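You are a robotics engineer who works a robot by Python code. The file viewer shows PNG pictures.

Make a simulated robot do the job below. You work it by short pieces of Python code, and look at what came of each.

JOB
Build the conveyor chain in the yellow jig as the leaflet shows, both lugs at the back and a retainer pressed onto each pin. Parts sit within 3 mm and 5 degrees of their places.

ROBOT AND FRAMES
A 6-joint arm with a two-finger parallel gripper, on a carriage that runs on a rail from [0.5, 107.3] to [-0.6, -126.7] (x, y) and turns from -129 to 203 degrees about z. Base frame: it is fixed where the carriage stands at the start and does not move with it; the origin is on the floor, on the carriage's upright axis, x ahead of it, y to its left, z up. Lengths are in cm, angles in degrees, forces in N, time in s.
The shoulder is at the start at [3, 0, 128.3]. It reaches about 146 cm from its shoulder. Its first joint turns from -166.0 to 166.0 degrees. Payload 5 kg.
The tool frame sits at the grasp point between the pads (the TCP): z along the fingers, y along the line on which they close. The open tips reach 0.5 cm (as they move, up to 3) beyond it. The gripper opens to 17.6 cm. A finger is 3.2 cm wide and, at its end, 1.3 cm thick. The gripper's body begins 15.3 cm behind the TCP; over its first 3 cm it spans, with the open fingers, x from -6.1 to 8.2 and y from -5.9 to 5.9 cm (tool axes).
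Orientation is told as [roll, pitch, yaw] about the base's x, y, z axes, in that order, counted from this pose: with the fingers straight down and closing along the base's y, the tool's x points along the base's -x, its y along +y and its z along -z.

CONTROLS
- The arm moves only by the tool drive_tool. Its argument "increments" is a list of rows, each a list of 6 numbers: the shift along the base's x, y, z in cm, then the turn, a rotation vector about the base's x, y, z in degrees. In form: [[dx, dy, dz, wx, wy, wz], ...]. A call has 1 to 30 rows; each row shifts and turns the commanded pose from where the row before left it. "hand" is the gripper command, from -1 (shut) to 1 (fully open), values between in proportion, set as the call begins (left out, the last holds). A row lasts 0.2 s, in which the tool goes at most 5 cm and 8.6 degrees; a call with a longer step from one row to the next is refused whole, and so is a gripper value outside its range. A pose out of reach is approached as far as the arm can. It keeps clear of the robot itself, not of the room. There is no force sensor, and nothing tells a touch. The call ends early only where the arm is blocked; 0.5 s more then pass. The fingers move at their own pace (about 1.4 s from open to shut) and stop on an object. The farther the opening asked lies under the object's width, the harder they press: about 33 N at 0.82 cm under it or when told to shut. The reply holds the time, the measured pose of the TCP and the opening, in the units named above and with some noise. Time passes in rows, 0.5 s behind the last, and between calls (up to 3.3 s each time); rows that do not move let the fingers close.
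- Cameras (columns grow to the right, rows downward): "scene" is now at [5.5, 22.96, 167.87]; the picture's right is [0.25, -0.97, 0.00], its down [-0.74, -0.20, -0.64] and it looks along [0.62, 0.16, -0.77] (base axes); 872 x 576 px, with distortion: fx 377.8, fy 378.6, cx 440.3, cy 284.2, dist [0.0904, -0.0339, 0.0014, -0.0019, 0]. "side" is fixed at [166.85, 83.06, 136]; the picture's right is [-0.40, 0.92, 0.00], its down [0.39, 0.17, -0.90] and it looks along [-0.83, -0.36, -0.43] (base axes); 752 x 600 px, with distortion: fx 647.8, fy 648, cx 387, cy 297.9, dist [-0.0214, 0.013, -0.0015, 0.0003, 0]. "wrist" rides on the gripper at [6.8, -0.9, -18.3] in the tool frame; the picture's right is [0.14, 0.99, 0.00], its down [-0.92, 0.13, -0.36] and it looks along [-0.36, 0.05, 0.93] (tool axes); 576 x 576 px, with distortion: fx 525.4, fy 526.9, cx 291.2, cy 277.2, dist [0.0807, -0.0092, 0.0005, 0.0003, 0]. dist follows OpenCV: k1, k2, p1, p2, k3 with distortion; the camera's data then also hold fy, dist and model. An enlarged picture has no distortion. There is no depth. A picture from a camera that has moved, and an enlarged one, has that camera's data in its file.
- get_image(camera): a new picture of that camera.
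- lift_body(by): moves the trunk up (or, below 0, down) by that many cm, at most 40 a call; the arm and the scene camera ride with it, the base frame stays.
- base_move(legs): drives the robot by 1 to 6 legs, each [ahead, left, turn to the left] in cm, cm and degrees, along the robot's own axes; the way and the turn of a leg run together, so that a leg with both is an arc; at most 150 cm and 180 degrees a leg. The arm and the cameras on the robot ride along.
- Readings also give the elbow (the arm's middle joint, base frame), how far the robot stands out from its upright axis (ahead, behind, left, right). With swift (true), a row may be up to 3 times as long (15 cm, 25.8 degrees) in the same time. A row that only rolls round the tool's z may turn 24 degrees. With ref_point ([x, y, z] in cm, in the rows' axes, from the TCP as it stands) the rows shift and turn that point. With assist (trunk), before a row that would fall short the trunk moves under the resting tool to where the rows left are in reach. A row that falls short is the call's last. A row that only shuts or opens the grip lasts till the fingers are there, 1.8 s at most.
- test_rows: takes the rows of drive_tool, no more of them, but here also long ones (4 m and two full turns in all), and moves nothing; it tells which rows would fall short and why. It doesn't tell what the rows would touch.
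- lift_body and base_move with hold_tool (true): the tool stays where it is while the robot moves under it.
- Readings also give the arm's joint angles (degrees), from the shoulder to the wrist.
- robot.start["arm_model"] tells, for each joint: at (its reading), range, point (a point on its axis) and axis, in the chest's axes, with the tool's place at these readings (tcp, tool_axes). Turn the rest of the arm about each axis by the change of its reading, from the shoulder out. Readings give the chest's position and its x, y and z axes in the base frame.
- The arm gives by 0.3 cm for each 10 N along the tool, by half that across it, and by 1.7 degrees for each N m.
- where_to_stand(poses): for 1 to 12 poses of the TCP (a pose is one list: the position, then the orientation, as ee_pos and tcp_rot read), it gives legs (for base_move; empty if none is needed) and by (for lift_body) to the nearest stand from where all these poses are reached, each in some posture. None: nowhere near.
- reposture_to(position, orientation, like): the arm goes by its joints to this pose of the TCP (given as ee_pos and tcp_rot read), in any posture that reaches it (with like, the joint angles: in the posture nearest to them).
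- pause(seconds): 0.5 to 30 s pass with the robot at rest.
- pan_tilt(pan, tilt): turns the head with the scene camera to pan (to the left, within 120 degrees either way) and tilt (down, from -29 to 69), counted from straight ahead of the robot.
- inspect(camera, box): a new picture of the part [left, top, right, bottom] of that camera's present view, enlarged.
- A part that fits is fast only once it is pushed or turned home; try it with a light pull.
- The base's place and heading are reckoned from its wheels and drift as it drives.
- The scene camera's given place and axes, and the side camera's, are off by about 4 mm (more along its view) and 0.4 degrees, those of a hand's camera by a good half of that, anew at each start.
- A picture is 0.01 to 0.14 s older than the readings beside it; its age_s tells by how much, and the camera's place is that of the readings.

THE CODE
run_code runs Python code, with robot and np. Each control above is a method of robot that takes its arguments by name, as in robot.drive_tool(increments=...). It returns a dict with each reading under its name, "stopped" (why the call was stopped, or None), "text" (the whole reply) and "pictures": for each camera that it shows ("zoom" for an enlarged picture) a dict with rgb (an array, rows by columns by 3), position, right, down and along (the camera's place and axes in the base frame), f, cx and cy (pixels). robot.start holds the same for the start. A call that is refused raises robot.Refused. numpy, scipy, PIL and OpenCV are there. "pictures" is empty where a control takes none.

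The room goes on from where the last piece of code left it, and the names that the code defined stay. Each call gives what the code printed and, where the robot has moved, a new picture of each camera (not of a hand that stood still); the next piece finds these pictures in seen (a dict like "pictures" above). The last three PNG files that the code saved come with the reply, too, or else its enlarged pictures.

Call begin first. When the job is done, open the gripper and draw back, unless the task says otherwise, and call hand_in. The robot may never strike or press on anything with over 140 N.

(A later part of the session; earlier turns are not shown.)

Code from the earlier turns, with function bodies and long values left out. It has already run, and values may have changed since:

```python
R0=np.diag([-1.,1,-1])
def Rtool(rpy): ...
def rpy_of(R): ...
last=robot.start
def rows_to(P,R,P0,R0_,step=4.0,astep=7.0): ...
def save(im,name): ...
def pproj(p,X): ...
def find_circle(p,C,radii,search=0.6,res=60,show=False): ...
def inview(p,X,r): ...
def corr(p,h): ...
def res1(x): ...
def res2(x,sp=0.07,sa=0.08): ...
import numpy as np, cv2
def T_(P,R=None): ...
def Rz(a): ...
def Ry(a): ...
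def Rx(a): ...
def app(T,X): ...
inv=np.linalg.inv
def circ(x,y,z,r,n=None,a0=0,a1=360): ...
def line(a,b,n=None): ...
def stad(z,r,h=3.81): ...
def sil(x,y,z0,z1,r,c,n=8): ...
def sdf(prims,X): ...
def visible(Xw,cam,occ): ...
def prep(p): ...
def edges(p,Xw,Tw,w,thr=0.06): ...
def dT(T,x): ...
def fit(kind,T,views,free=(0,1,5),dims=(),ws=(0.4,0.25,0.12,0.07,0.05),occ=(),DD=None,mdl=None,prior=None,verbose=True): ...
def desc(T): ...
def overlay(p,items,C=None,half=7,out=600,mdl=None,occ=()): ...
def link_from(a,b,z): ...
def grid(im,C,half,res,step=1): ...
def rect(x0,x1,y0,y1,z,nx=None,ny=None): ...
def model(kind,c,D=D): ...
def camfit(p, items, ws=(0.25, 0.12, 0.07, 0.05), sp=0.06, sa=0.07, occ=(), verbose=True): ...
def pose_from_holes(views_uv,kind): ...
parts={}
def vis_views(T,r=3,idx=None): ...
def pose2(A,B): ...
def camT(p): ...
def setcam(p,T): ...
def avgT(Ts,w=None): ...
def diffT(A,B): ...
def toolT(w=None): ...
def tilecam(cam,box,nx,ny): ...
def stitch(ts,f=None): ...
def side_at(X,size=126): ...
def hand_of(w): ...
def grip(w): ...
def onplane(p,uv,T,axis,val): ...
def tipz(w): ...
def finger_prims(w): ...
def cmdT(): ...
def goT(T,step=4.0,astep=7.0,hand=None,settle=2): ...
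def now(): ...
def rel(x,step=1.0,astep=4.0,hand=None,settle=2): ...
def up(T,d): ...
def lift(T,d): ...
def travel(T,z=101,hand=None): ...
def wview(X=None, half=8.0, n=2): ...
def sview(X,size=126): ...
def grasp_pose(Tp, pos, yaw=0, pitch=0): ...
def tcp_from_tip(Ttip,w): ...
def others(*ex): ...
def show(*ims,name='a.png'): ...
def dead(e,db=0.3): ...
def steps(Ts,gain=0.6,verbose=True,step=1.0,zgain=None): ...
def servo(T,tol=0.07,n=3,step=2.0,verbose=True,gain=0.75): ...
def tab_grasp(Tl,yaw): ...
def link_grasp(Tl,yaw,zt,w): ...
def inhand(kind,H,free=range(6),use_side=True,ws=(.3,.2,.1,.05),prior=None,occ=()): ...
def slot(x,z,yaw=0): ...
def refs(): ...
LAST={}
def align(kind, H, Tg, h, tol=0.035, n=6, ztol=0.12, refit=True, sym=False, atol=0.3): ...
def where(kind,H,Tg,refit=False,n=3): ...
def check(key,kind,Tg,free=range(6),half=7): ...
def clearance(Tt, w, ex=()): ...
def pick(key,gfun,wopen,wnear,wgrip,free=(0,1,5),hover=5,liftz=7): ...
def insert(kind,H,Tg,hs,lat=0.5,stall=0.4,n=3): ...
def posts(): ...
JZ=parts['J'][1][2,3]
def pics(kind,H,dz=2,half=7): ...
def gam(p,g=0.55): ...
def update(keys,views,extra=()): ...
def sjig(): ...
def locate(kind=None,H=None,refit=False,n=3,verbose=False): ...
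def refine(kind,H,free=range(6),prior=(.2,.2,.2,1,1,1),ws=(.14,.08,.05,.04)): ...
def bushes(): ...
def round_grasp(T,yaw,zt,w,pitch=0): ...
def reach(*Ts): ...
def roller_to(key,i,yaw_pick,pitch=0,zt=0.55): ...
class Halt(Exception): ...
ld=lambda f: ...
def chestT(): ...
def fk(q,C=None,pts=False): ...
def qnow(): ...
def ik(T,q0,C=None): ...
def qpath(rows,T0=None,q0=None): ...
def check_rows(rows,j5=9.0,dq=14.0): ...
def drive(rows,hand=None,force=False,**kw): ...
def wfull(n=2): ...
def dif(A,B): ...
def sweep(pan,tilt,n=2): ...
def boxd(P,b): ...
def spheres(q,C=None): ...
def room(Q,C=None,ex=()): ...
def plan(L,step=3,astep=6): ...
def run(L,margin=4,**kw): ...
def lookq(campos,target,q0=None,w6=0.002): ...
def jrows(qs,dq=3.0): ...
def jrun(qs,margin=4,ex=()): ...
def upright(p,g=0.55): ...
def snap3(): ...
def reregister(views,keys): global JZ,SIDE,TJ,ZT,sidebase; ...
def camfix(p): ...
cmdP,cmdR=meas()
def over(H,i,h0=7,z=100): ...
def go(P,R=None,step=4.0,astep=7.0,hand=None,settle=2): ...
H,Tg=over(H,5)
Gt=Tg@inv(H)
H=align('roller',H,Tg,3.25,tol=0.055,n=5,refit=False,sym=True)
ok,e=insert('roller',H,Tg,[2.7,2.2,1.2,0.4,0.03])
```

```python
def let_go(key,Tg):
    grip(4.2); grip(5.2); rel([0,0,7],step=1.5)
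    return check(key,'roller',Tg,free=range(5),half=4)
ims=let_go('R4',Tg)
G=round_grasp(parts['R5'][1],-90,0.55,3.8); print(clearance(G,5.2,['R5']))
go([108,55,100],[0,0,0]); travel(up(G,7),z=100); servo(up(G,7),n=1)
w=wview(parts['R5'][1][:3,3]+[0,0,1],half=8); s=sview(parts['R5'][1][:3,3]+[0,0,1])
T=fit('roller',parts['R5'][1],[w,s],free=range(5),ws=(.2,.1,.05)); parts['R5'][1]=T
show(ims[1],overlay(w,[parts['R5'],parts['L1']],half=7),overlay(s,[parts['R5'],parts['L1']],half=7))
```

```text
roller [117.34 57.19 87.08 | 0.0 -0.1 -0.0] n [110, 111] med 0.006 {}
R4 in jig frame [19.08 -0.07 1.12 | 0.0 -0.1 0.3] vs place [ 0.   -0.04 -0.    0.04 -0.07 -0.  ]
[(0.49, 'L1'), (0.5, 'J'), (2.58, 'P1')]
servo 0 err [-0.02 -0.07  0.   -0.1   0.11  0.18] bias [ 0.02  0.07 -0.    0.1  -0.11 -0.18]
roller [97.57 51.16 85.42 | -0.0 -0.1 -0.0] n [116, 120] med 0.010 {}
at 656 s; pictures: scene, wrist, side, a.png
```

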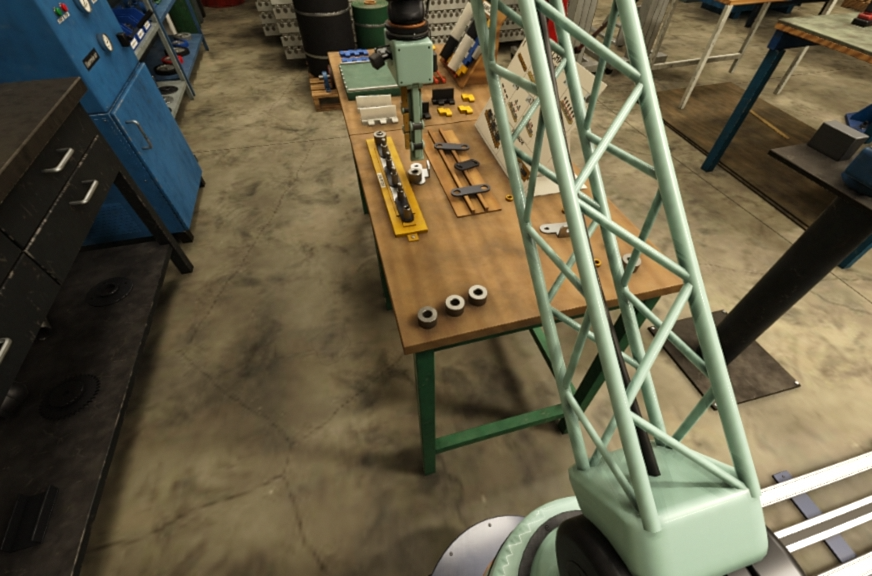

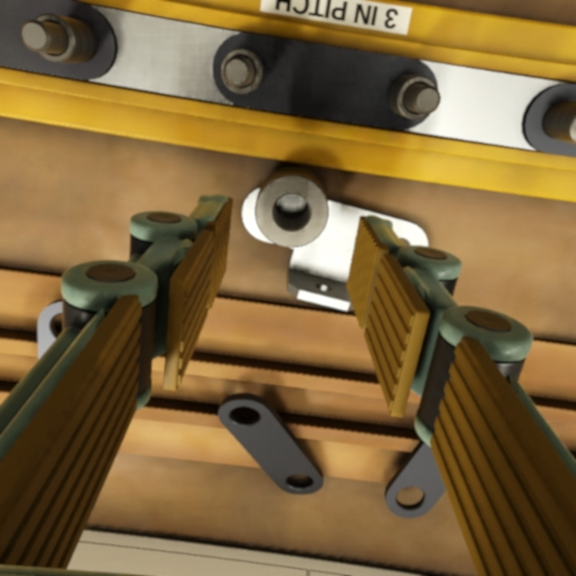

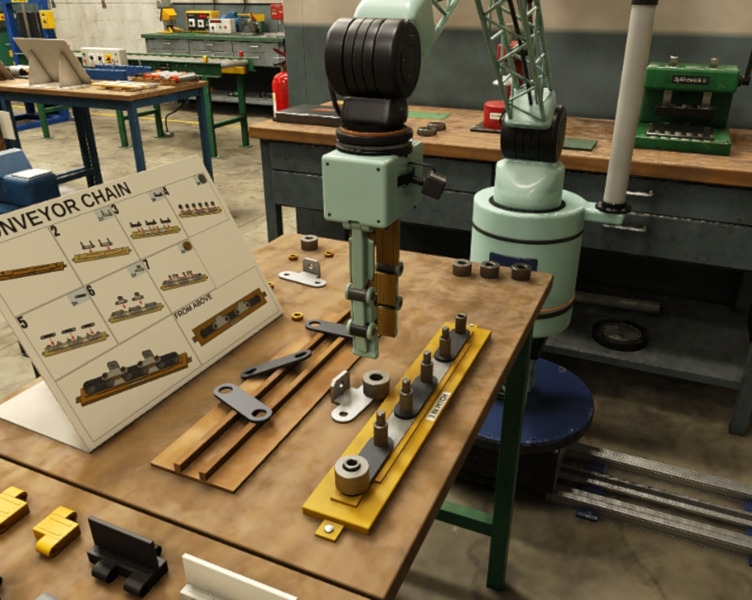

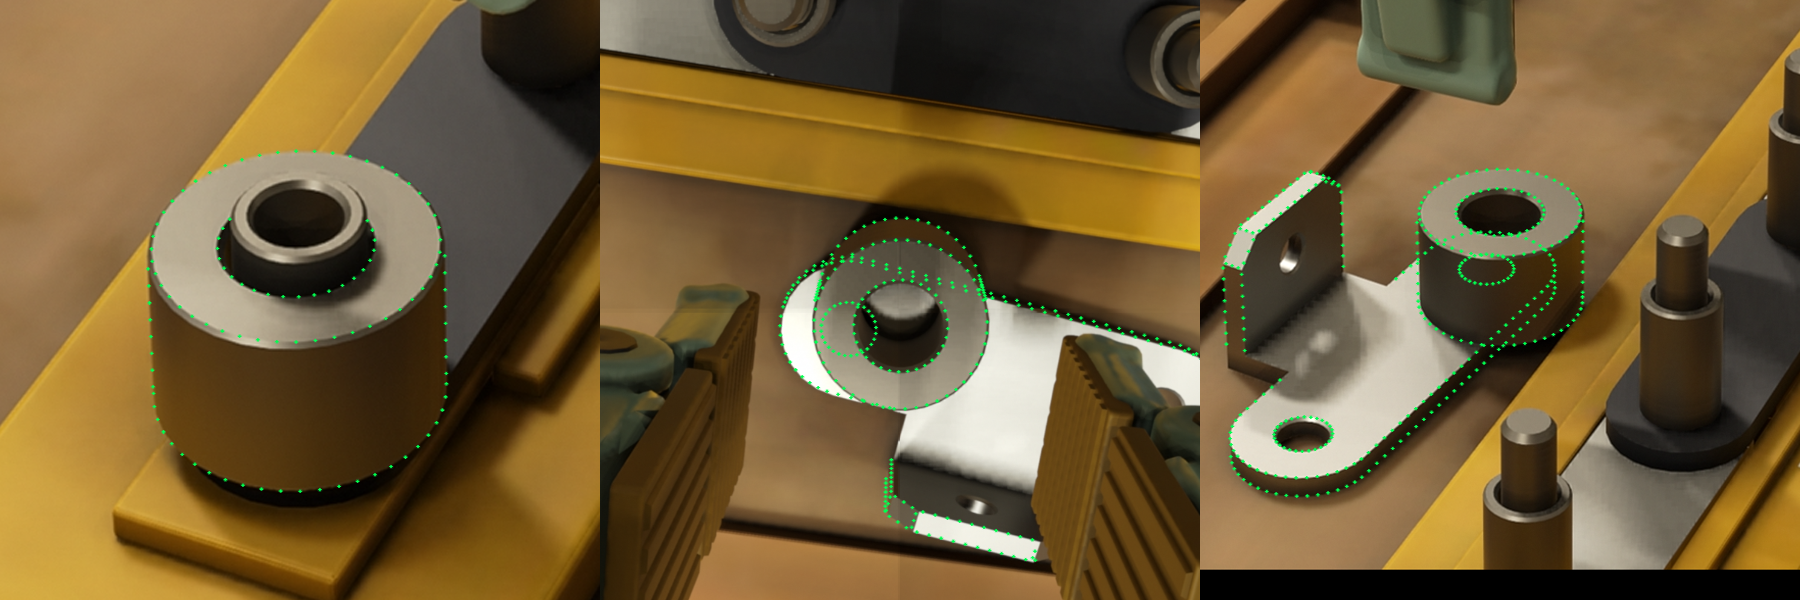

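```python
def get_roller(key,yaw,zt=0.6,z=100):
    H=pick(key,lambda T:round_grasp(T,yaw,zt,3.8,0),5.2,4.0,2.8,free=(0,1),liftz=9)
    assert abs(last['grip_width']-3.77)<0.15,'grip'
    Tn=now(); Tp=Tn@H
    # a roller has no front: give it the tool's heading
    H=H@T_([0,0,0],Rz(yaw-rpy_of(parts[key][1][:3,:3]@R0)[2]))
    print('H',desc(H))
    return H
H=get_roller('R5',-90)
Gt=T_([100,57,90])@inv(H); print(rpy_of(Gt[:3,:3]))
assert np.abs(rpy_of(Gt[:3,:3])).max()<2
H,Tg=over(H,4); print(qnow())
Gt=Tg@inv(H)
steps([lift(Gt,d) for d in(5.2,4.9)],verbose=False)
H=align('roller',H,Tg,4.9,tol=0.12,n=3,refit=False,sym=True,ztol=0.2)
show(*pics('roller',H,dz=0,half=5))
```

```text
tool [  0.   0. -90.] clear [(0.52, 'J'), (0.55, 'L1'), (2.65, 'P1')]
servo 1 err [-0.06 -0.02  0.05 -0.11  0.13  0.17] bias [ 0.12  0.    0.03  0.11 -0.19 -0.17]
roller [97.49 51.11 85.42 | -0.0 -0.1 -0.0] n [118] med 0.006 {}
servo 2 err [ 0.05 -0.13  0.05 -0.04  0.17  0.13] bias [ 0.09  0.03  0.08  0.04 -0.24 -0.14]
width 3.72 [ 0.04 -0.12  0.05 -0.04  0.16  0.13]
H [0.13 -0.03 3.63 | -179.8 -0.0 -179.9]
[-0.23 -0.02  0.13]
servo 1 err [ 0.03 -0.05 -0.01  0.11 -0.33  0.18] bias [-0.01  0.07  0.08 -0.06  0.14 -0.23]
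roller [109.80 57.29 94.04 | 0.0 -0.2 0.2] n [111, 90] med 0.006 {}
in hand [0.13 -0.03 3.63 | -179.8 -0.0 -179.9] -> [0.07 0.04 3.68 | -179.8 -0.1 -179.9] 3.72 vis-read [-0.03  0.01  0.  ]
[-3.9 61.7 34.  -0.1 84.1  2.9]
  align 0 err [ 0.1  -0.   -0.01  0.09 -0.14 -0.  ] vis-read [-0.06  0.05 -0.04]
at 676 s; pictures: scene, wrist, side, a.png
```

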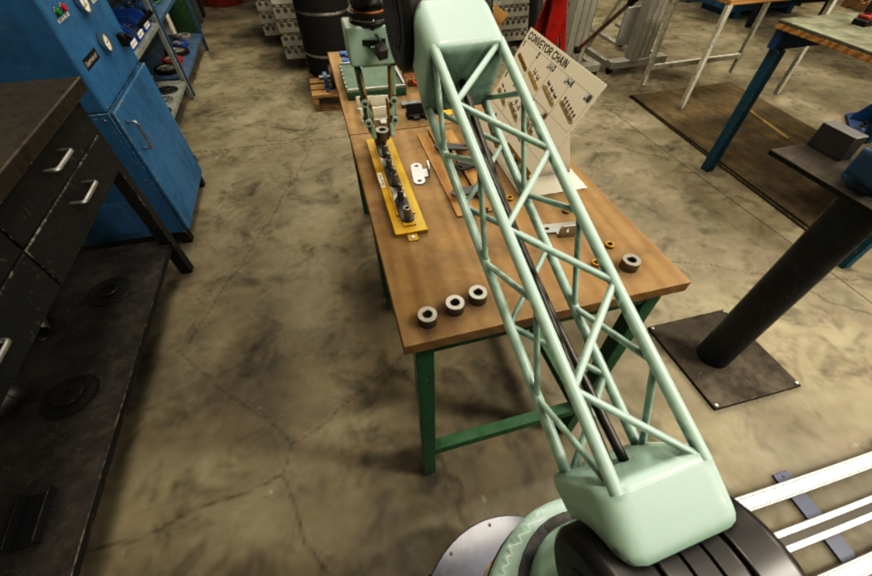

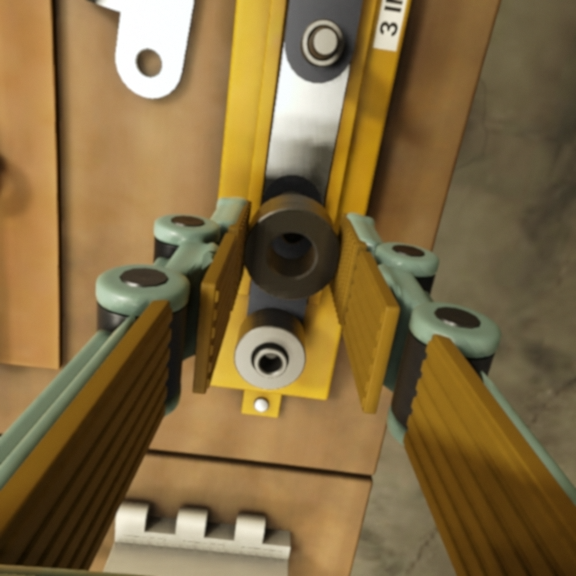

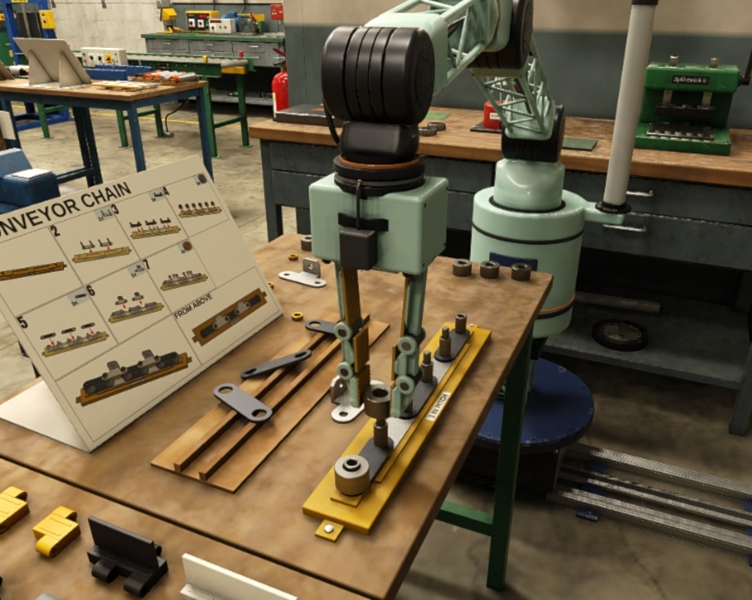

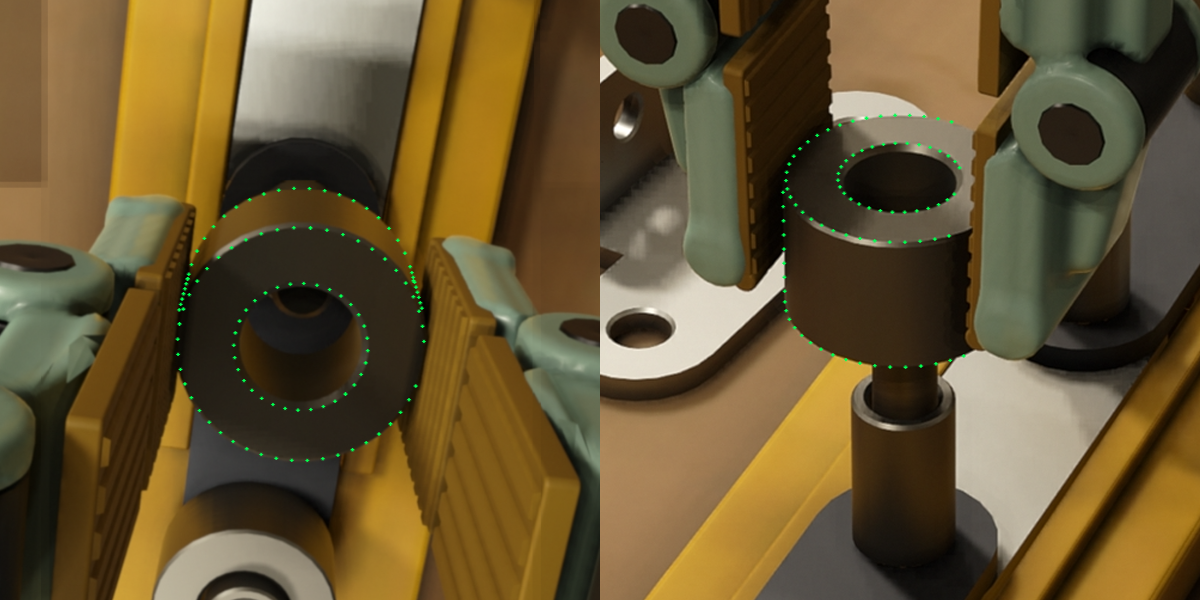

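```python
def seat_roller(key,H,Tg):
    Gt=Tg@inv(H); Tt,_=locate('roller',H); e=diffT(lift(Tg,3.3),Tt@H)
    rel([0.5*e[0],0.5*e[1],e[2]],step=0.5)
    H=align('roller',H,Tg,3.25,tol=0.06,n=5,refit=False,sym=True,ztol=0.15)
    ok,e=insert('roller',H,Tg,[2.7,2.2,1.2,0.4,0.03]); print(ok,e)
    if not ok: show(*pics('roller',H,dz=1,half=5)); raise Halt('not seated')
    return let_go(key,Tg)
ims=seat_roller('R5',H,Tg); show(*ims)
```

```text
align 0 err [ 0.15  0.09  0.01  0.06 -0.13 -0.  ] vis-read [0.03 0.06 0.08]
  align 1 err [-0.03 -0.01  0.07  0.08 -0.22 -0.  ] vis-read [ 0.    0.06 -0.05]
  insert 2.7 part-place [-0.08  0.01  2.68  0.07 -0.24  0.17] push -0.02
  insert 2.2 part-place [-0.06  0.02  2.2   0.04 -0.15  0.18] push -0.03
  insert 1.2 part-place [-0.03  0.02  1.16  0.07 -0.13  0.19] push -0.07
  insert 0.4 part-place [ 0.01  0.01  0.42  0.07 -0.21  0.18] push -0.05
  insert 0.03 part-place [ 0.01  0.02  0.04  0.05 -0.15  0.17] push -0.04
True [ 0.01  0.02  0.04  0.05 -0.15  0.17]
roller [109.73 57.27 87.10 | -0.1 0.0 -0.0] n [111, 106] med 0.009 {}
R5 in jig frame [11.46 -0.04 1.13 | -0.1 -0.0 0.3] vs place [ 0.01  0.01  0.01 -0.11  0.02 -0.  ]
at 687 s; pictures: scene, wrist, side, a.png
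```

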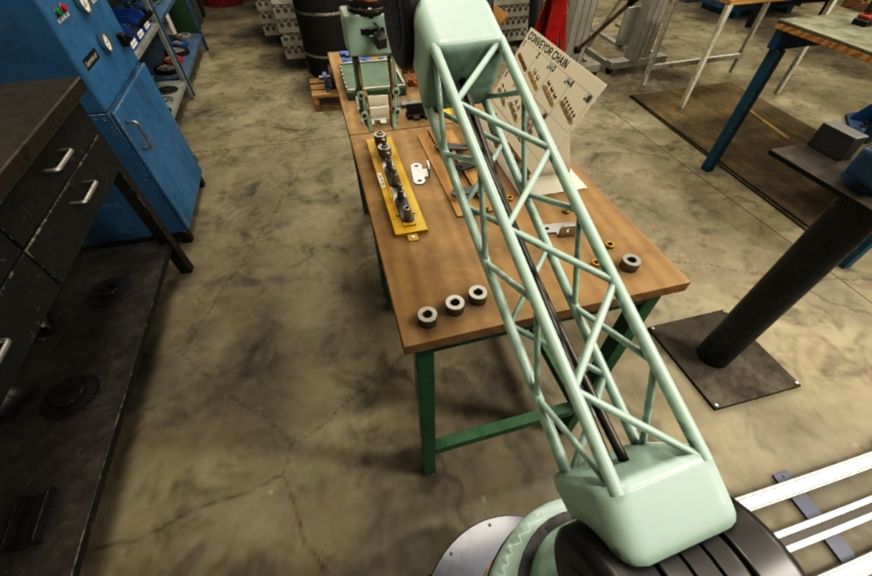

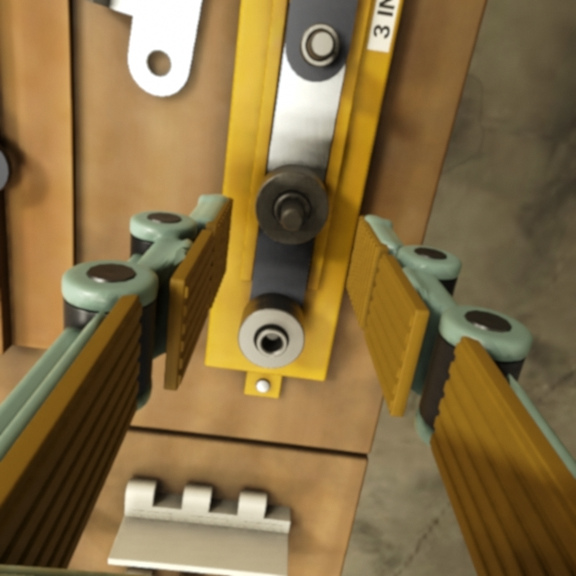

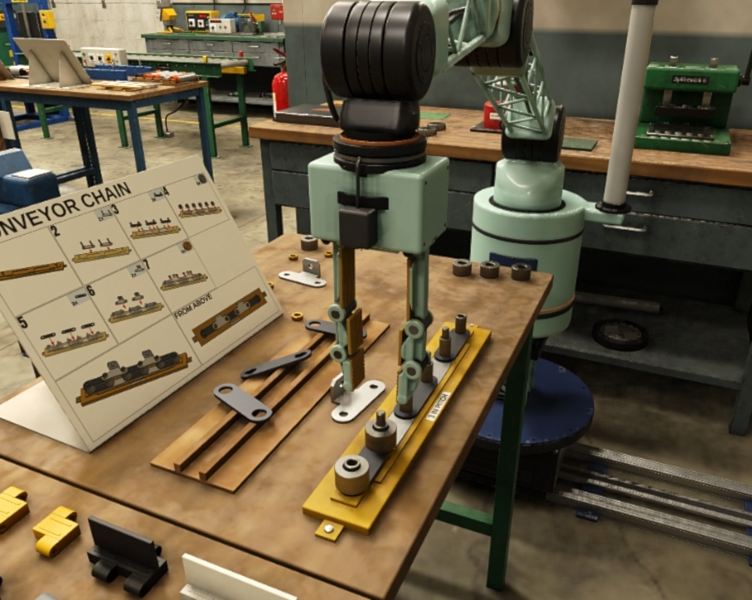

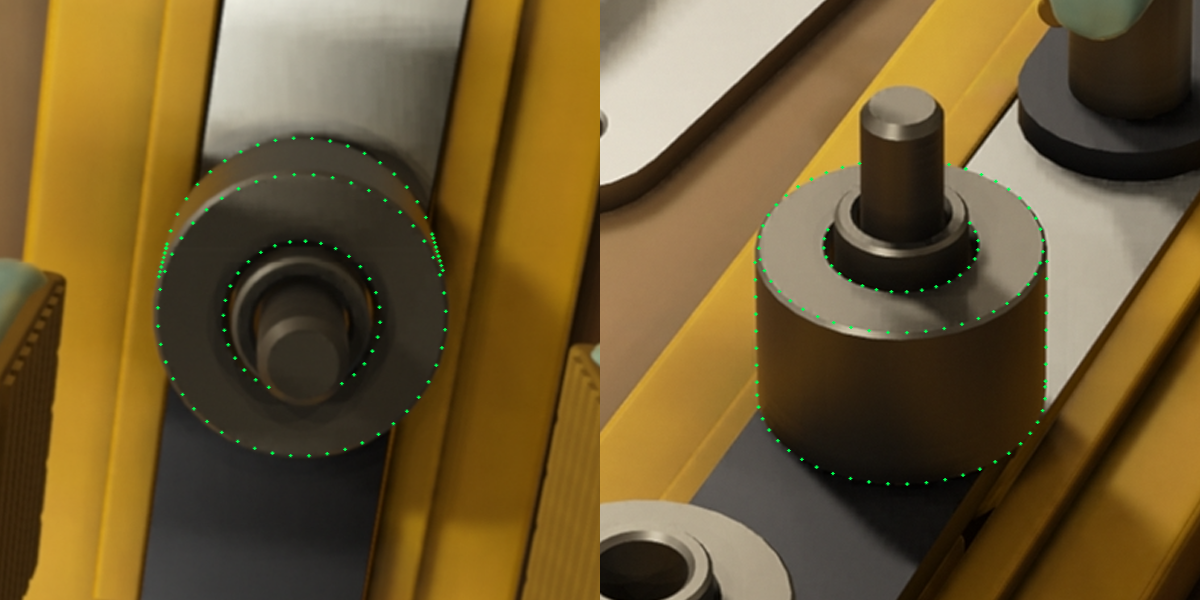

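```python
G=round_grasp(parts['R3'][1],-77,0.6,3.8); print(ik(G,qnow()),clearance(G,5.2,['R3']))
travel(up(G,8),z=100); servo(up(G,8),n=1); print(qnow())
w=wview(parts['R2'][1][:3,3]+[0,0,1],half=12); s=sview(parts['R2'][1][:3,3]+[0,0,1],size=150)
for k in('R1','R2','R3'): parts[k][1]=fit('roller',parts[k][1],[w,s],free=(0,1),ws=(.3,.15,.08,.05))
its=[parts[k] for k in('R1','R2','R3')]
show(overlay(w,its,C=parts['R2'][1][:3,3],half=10),overlay(s,its,C=parts['R2'][1][:3,3],half=10))
```

```text
(array([  1.98,  20.24, 137.85,  -0.01,  21.91,  74.34]), np.float64(6.717087757124318e-07)) [(2.64, 'R2'), (8.12, 'R1'), (9.0, 'B1')]
servo 0 err [-0.02 -0.04  0.    0.08  0.06  0.09] bias [ 0.02  0.04 -0.   -0.08 -0.06 -0.09]
[  1.9  13.  133.9   0.1  33.2  74.2]
roller [48.98 60.42 84.94 | 0.0 0.0 -0.1] n [0, 121] med 0.009 {}
roller [50.35 54.46 84.94 | 0.0 0.0 -0.1] n [49, 122] med 0.012 {}
roller [51.64 48.98 84.91 | 0.0 0.0 0.0] n [106, 94] med 0.010 {}
at 695 s; pictures: scene, wrist, side, a.png
```

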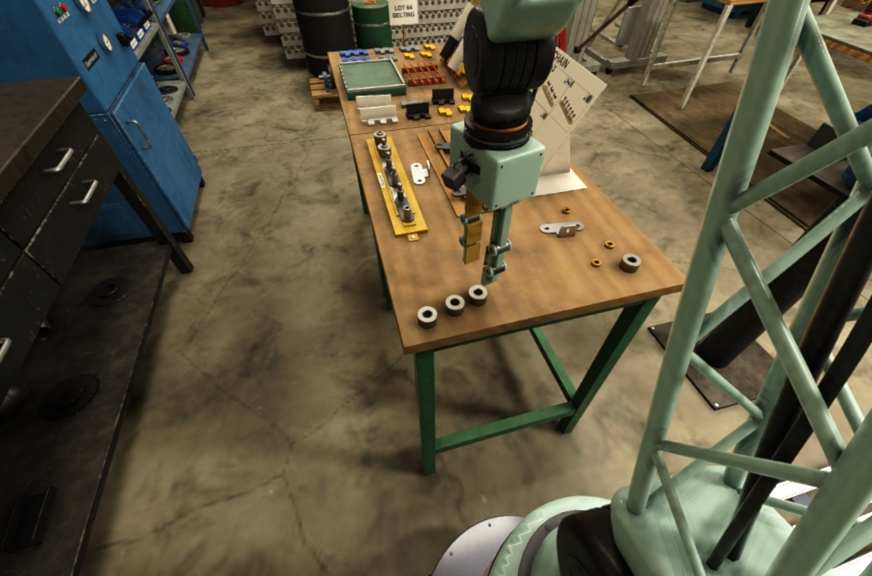

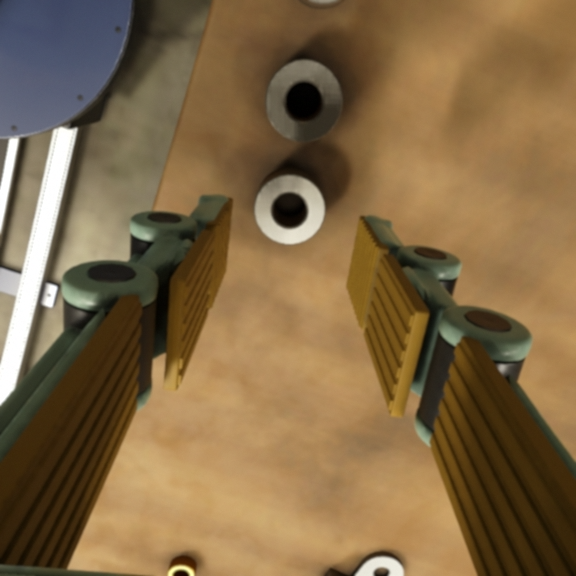

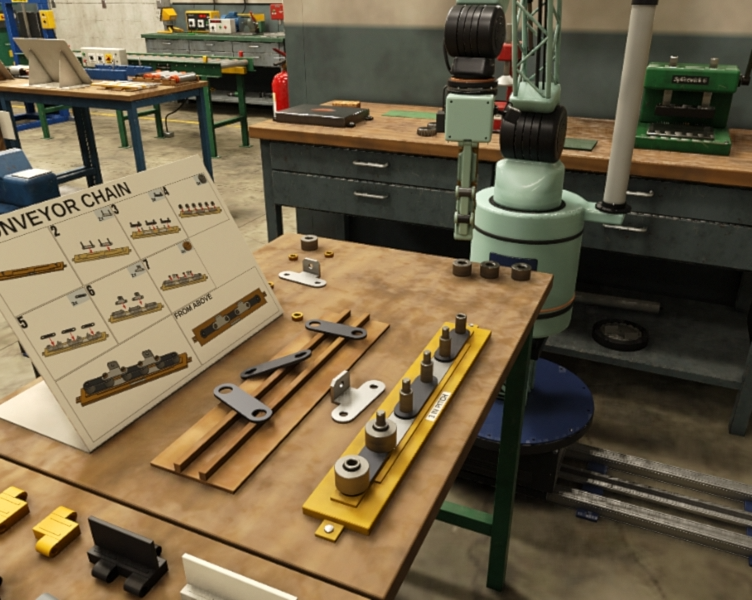

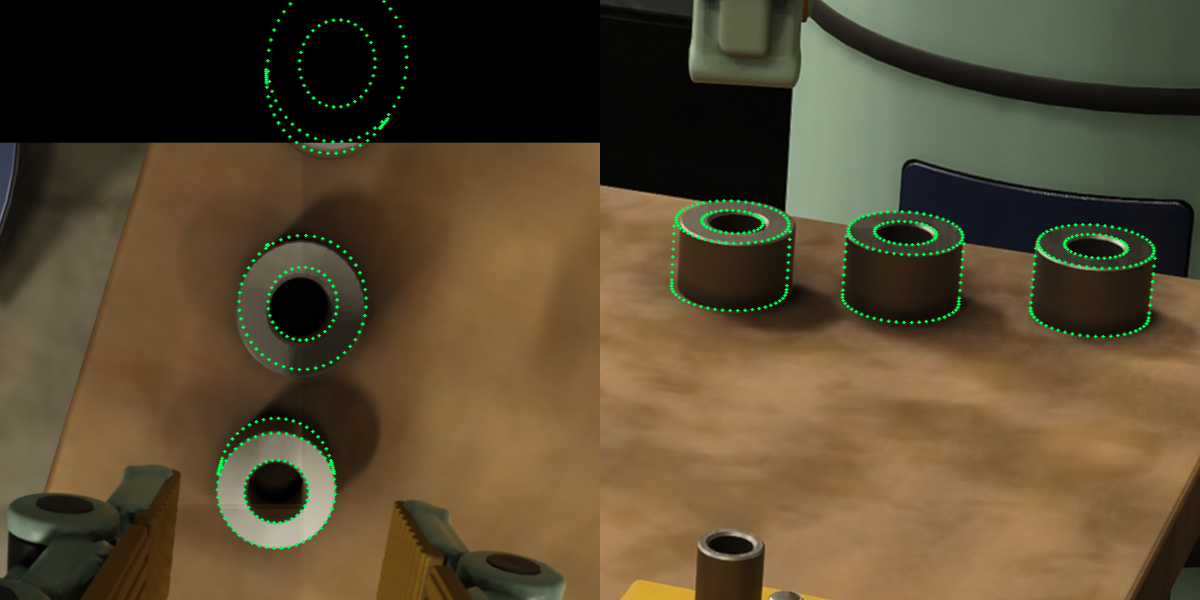

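```python
def do_roller(key,yaw,i):
    H=get_roller(key,yaw)
    assert np.abs(rpy_of((T_([100,57,90])@inv(H))[:3,:3])).max()<2
    H,Tg=over(H,i); Gt=Tg@inv(H)
    steps([lift(Gt,d) for d in(5.2,4.9)],verbose=False)
    H=align('roller',H,Tg,4.9,tol=0.14,n=3,refit=False,sym=True,ztol=0.2)
    globals().update(H=H,Tg=Tg)
    return seat_roller(key,H,Tg)
show(*do_roller('R3',-77,3))
```

```text
tool [  0.   0. -77.] clear [(2.81, 'R2'), (8.3, 'R1'), (9.0, 'B1')]
servo 1 err [ 0.11 -0.06 -0.05  0.1   0.01  0.12] bias [ 0.08  0.04  0.06 -0.1  -0.01 -0.12]
roller [51.69 49.06 84.91 | 0.0 0.0 0.0] n [118] med 0.010 {}
servo 2 err [0.06 0.09 0.04 0.01 0.02 0.13] bias [ 0.13  0.06  0.05 -0.01 -0.02 -0.13]
width 3.81 [-0.1   0.04  0.09  0.07  0.09  0.12]
H [-0.07 0.10 3.67 | -179.9 0.1 -179.9]
servo 1 err [ 0.07 -0.09  0.05  0.07  0.34  0.14] bias [ 0.04 -0.01 -0.05 -0.07 -0.4  -0.22]
roller [102.16 57.32 94.04 | 0.0 0.4 0.1] n [115, 93] med 0.007 {}
in hand [-0.07 0.10 3.67 | -179.9 0.1 -179.9] -> [-0.07 0.04 3.71 | -180.0 0.0 -179.9] 3.81 vis-read [ 0.01  0.04 -0.06]
  align 0 err [ 0.   -0.05 -0.11 -0.1  -0.14 -0.  ] vis-read [0.03 0.01 0.01]
  align 0 err [ 0.02 -0.01  0.03 -0.13 -0.19 -0.  ] vis-read [0.02 0.01 0.01]
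  insert 2.7 part-place [ 0.05 -0.    2.74 -0.11 -0.16  0.15] push 0.04
  insert 2.2 part-place [-0.03 -0.07  2.25 -0.12 -0.17  0.15] push 0.10
  insert 1.2 part-place [-0.02  0.04  1.25 -0.14 -0.12  0.15] push 0.15
  insert 0.4 part-place [ 0.    0.09  0.36 -0.14 -0.13  0.16] push 0.10
  insert 0.03 part-place [-0.04  0.09  0.02 -0.14 -0.12  0.16] push 0.10
True [-0.04  0.09  0.02 -0.14 -0.12  0.16]
roller [102.05 57.51 87.11 | 0.1 -0.1 0.0] n [108, 105] med 0.008 {}
R3 in jig frame [3.78 0.16 1.13 | 0.1 -0.1 0.3] vs place [-0.04  0.09  0.02  0.13 -0.09  0.  ]
at 726 s; pictures: scene, wrist, side, a.png
```

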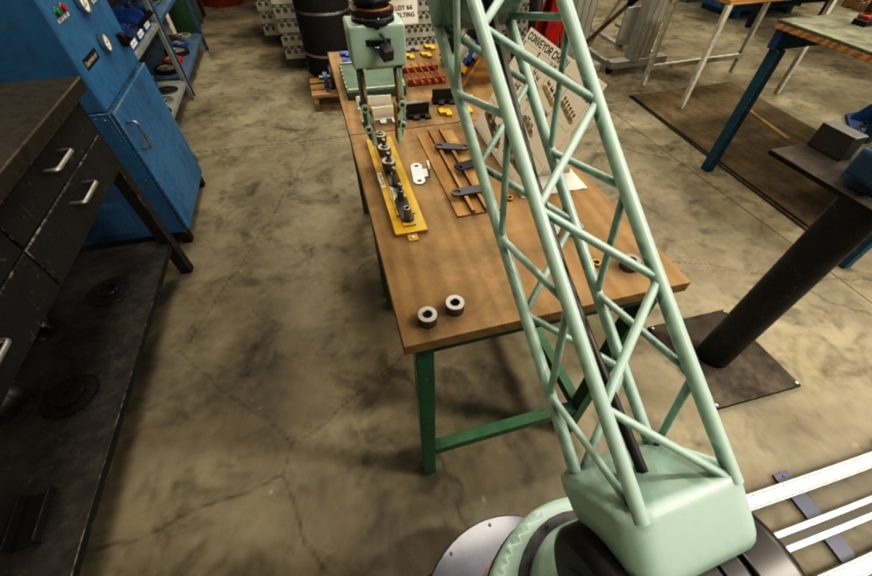

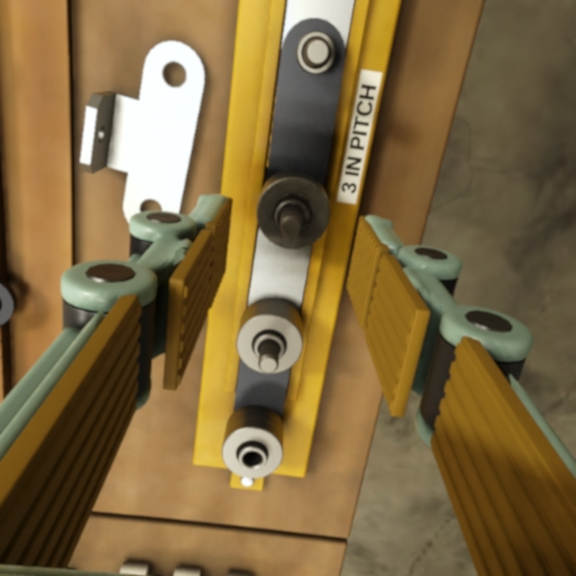

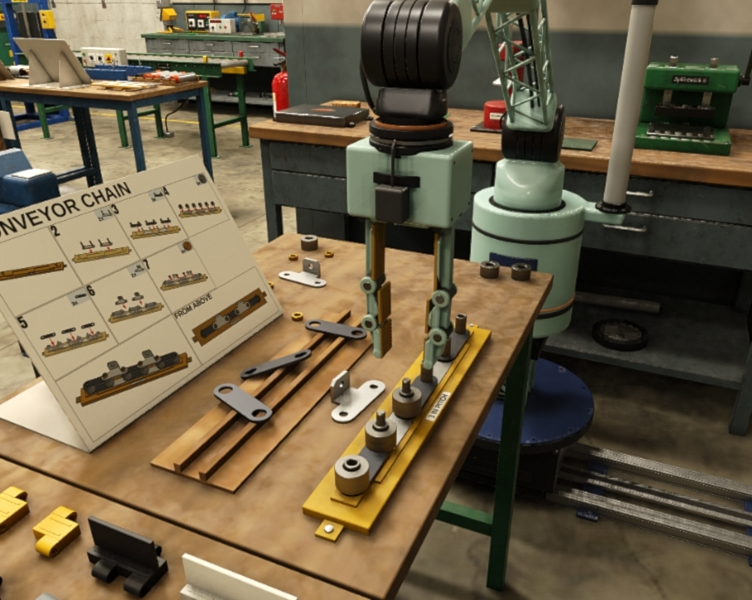

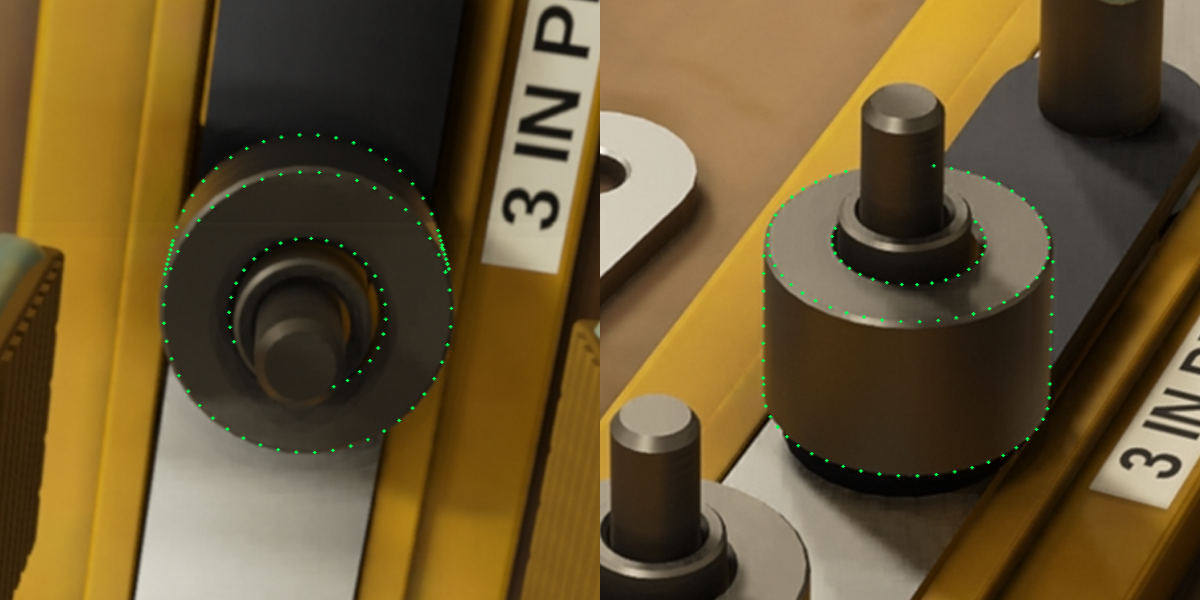

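```python
parts['R2'][1][:2,3]+=[0.0,-0.08]
update(['B2','B1','P2'],[LAST['w'],sview([90,57.4,88],size=180)])
show(*do_roller('R2',-77,2))
```

```text
B2 [-0.00 0.07 0.62 | 0.0 0.0 0.6] moved [-0.01  0.02  0.33]
   B1 [-15.30 0.02 0.63 | 0.0 -0.0 0.2] moved [-0.02 -0.02  0.  ]
   P2 [-7.62 0.02 0.13 | -0.0 -0.0 -0.3] moved [ 0.01  0.   -0.13]
tool [  0.   0. -77.] clear [(3.28, 'R1'), (9.0, 'B1'), (9.0, 'B2')]
servo 1 err [-0.11  0.09  0.07  0.19  0.17  0.03] bias [ 0.19 -0.02 -0.03 -0.23 -0.28 -0.03]
roller [50.29 54.39 84.94 | 0.0 0.0 -0.1] n [116] med 0.006 {}
servo 2 err [-0.04  0.06 -0.02  0.18  0.2  -0.02] bias [ 0.19 -0.05  0.05 -0.24 -0.36  0.02]
width 3.76 [-0.04  0.06 -0.03  0.17  0.2  -0.02]
H [-0.08 0.04 3.55 | -179.9 0.2 180.0]
servo 1 err [-0.05  0.05  0.04 -0.16  0.25 -0.2 ] bias [ 0.06 -0.08  0.2   0.16 -0.3   0.21]
roller [94.46 57.53 94.07 | -0.0 0.2 -0.2] n [116, 94] med 0.006 {}
in hand [-0.08 0.04 3.55 | -179.9 0.2 180.0] -> [-0.09 0.05 3.58 | -179.7 0.3 180.0] 3.76 vis-read [ 0.05  0.06 -0.02]
  align 0 err [ 0.08  0.07  0.08  0.    0.17 -0.  ] vis-read [ 0.04  0.03 -0.03]
  align 0 err [ 0.07 -0.04  0.05  0.02  0.17 -0.  ] vis-read [0.02 0.05 0.02]
  align 1 err [ 0.   -0.08  0.13  0.01  0.18 -0.  ] vis-read [-0.02  0.06  0.06]
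  align 2 err [-0.05  0.05 -0.06 -0.    0.13 -0.  ] vis-read [0.07 0.08 0.01]
  insert 2.7 part-place [ 0.01  0.03  2.71  0.02  0.22 -0.18] push 0.01
  insert 2.2 part-place [ 0.08 -0.05  2.2   0.03  0.15 -0.18] push 0.01
  insert 1.2 part-place [-0.02 -0.    1.2  -0.01  0.09 -0.19] push 0.01
  insert 0.4 part-place [-0.06  0.02  0.44  0.02  0.15 -0.15] push 0.05
  insert 0.03 part-place [-0.04  0.02  0.03  0.02  0.14 -0.17] push 0.05
True [-0.04  0.02  0.03  0.02  0.14 -0.17]
roller [94.41 57.44 87.11 | 0.2 0.2 0.0] n [111, 107] med 0.011 {}
R2 in jig frame [-3.86 0.05 1.14 | 0.2 0.1 0.3] vs place [-0.04  0.02  0.03  0.2   0.17  0.  ]
at 760 s; pictures: scene, wrist, side, a.png
```

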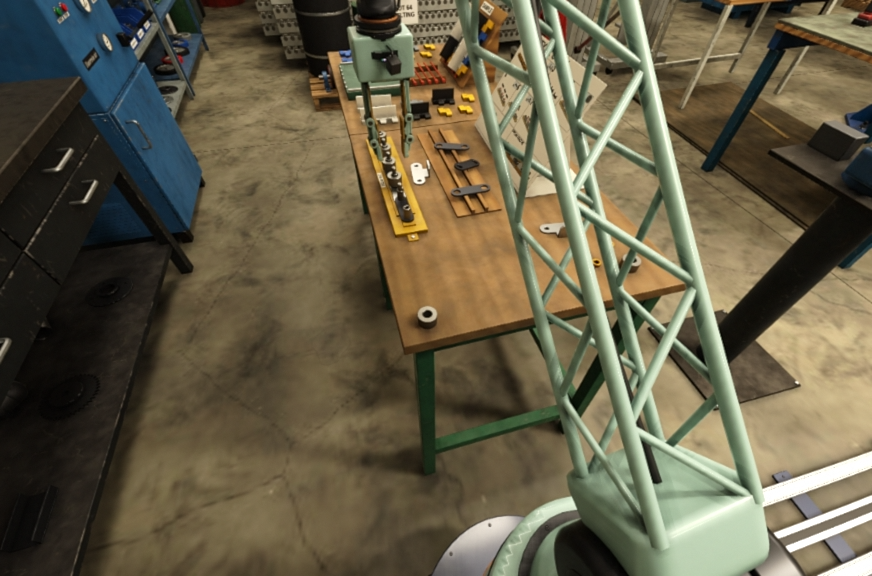

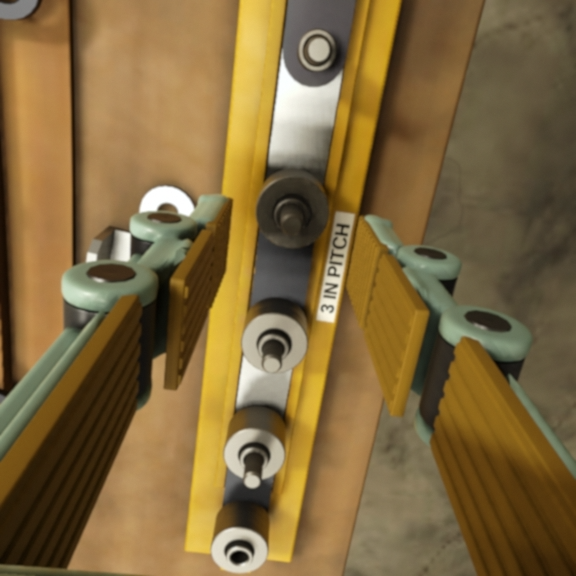

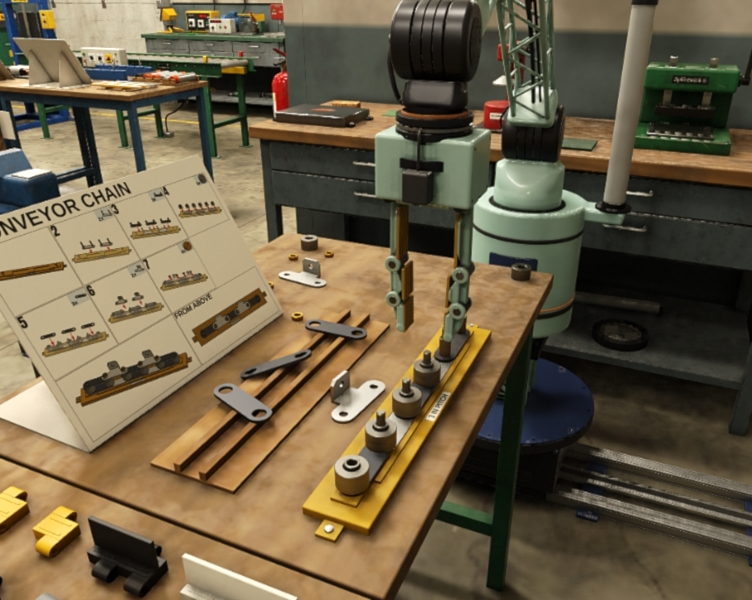

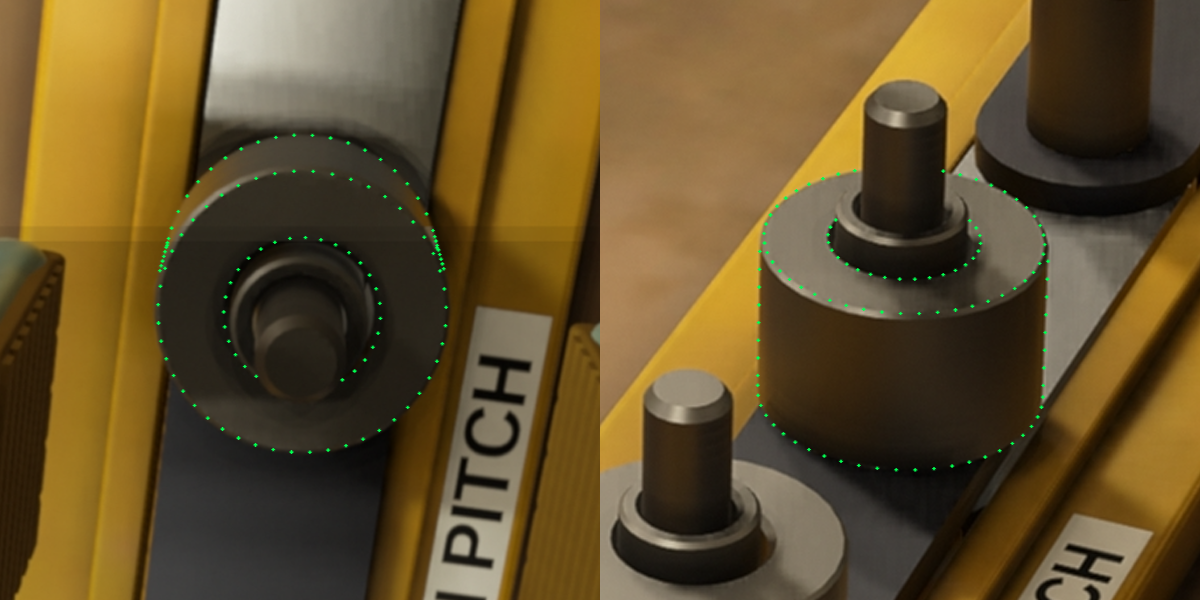

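```python
parts['R1'][1][:2,3]+=[-0.04,-0.08]
show(*do_roller('R1',0,1))
```

```text
tool [0. 0. 0.] clear [(9.0, 'B1'), (9.0, 'B2'), (9.0, 'B3')]
Traceback (most recent call last):
  File "code27", line 29, in travel
    go([T[0,3],T[1,3],max(z,T[2,3])],T[:3,:3],hand=hand,settle=0)
    ~~^^^^^^^^^^^^^^^^^^^^^^^^^^^^^^^^^^^^^^^^^^^^^^^^^^^^^^^^^^^
  File "code97", line 9, in go
    return drive(rows,hand)
  File "code56", line 17, in drive
    return _drive(rows,hand,**kw)
  File "code54", line 10, in drive
    cmdP,cmdR=meas(); raise Halt(out['text'])
                      ^^^^^^^^^^^^^^^^^^^^^^^
Halt: time_s: 764.0
ee_pos: [51.6, 60.02, 101.04]
tcp_rot: [-0.1, 0.1, 0.2]
grip_width: 5.12
joint angles: [-11.1, 9.9, 0.0, 130.2, -0.3, 40.0, 10.4]
elbow: [18.59, 54.09, 167.44]
out of reach, approached as far as the arm can: row 12 (row 12: the arm would meet the robot's body; short by 2.9 cm and 0.0 degrees)
joints allow a turn about the tool's z of: [160.0, -180.0]
trunk travel left (down, up): [-1.1, 33.9]
robot x, y, heading: [0.09, 51.66, -0.8]
stands out: [57.8, 24.7, 79.0, 201.2]
chest position: [0.28, 51.42, 104.36]
chest axes: [[0.9999, -0.012, 0.0], [0.012, 0.9999, 0.0], [0.0, 0.0, 1.0]]
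head pan, tilt: [-14.9, 47.9]
at 764 s; pictures: scene, wrist, side
```

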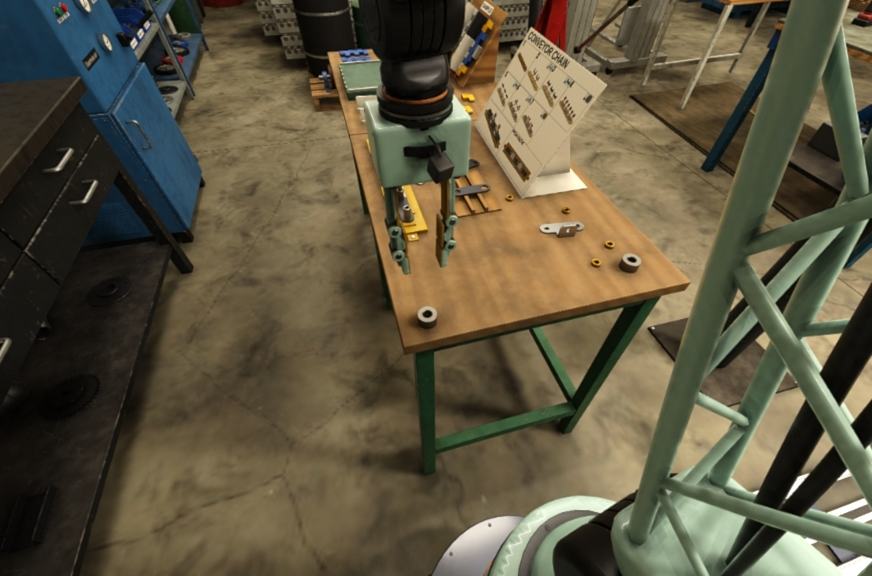

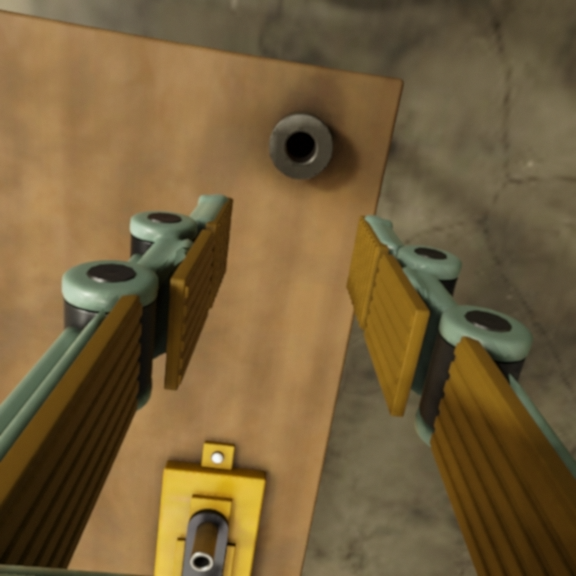

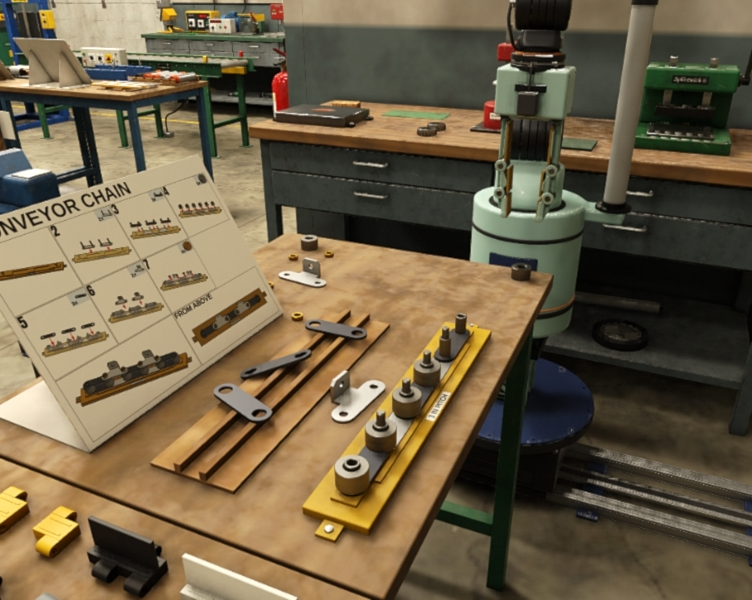

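```python
G=round_grasp(parts['R1'][1],0,0.6,3.8)
for h in (8,6,5,4,3): print(h,reach(lift(T_([3,0,0])@G,h),lift(G,h),G), np.round(ik(lift(G,h),qnow())[0]))
```

```text
8 every row is in reach [-12.  12. 136.  -0.  32.  11.]
6 every row is in reach [-12.  13. 137.  -0.  30.  11.]
5 every row is in reach [-12.  14. 138.  -0.  28.  11.]
4 every row is in reach [-12.  15. 138.  -0.  27.  11.]
3 every row is in reach [-12.  16. 139.  -0.  25.  11.]
at 764 s; pictures: scene, wrist, side
```

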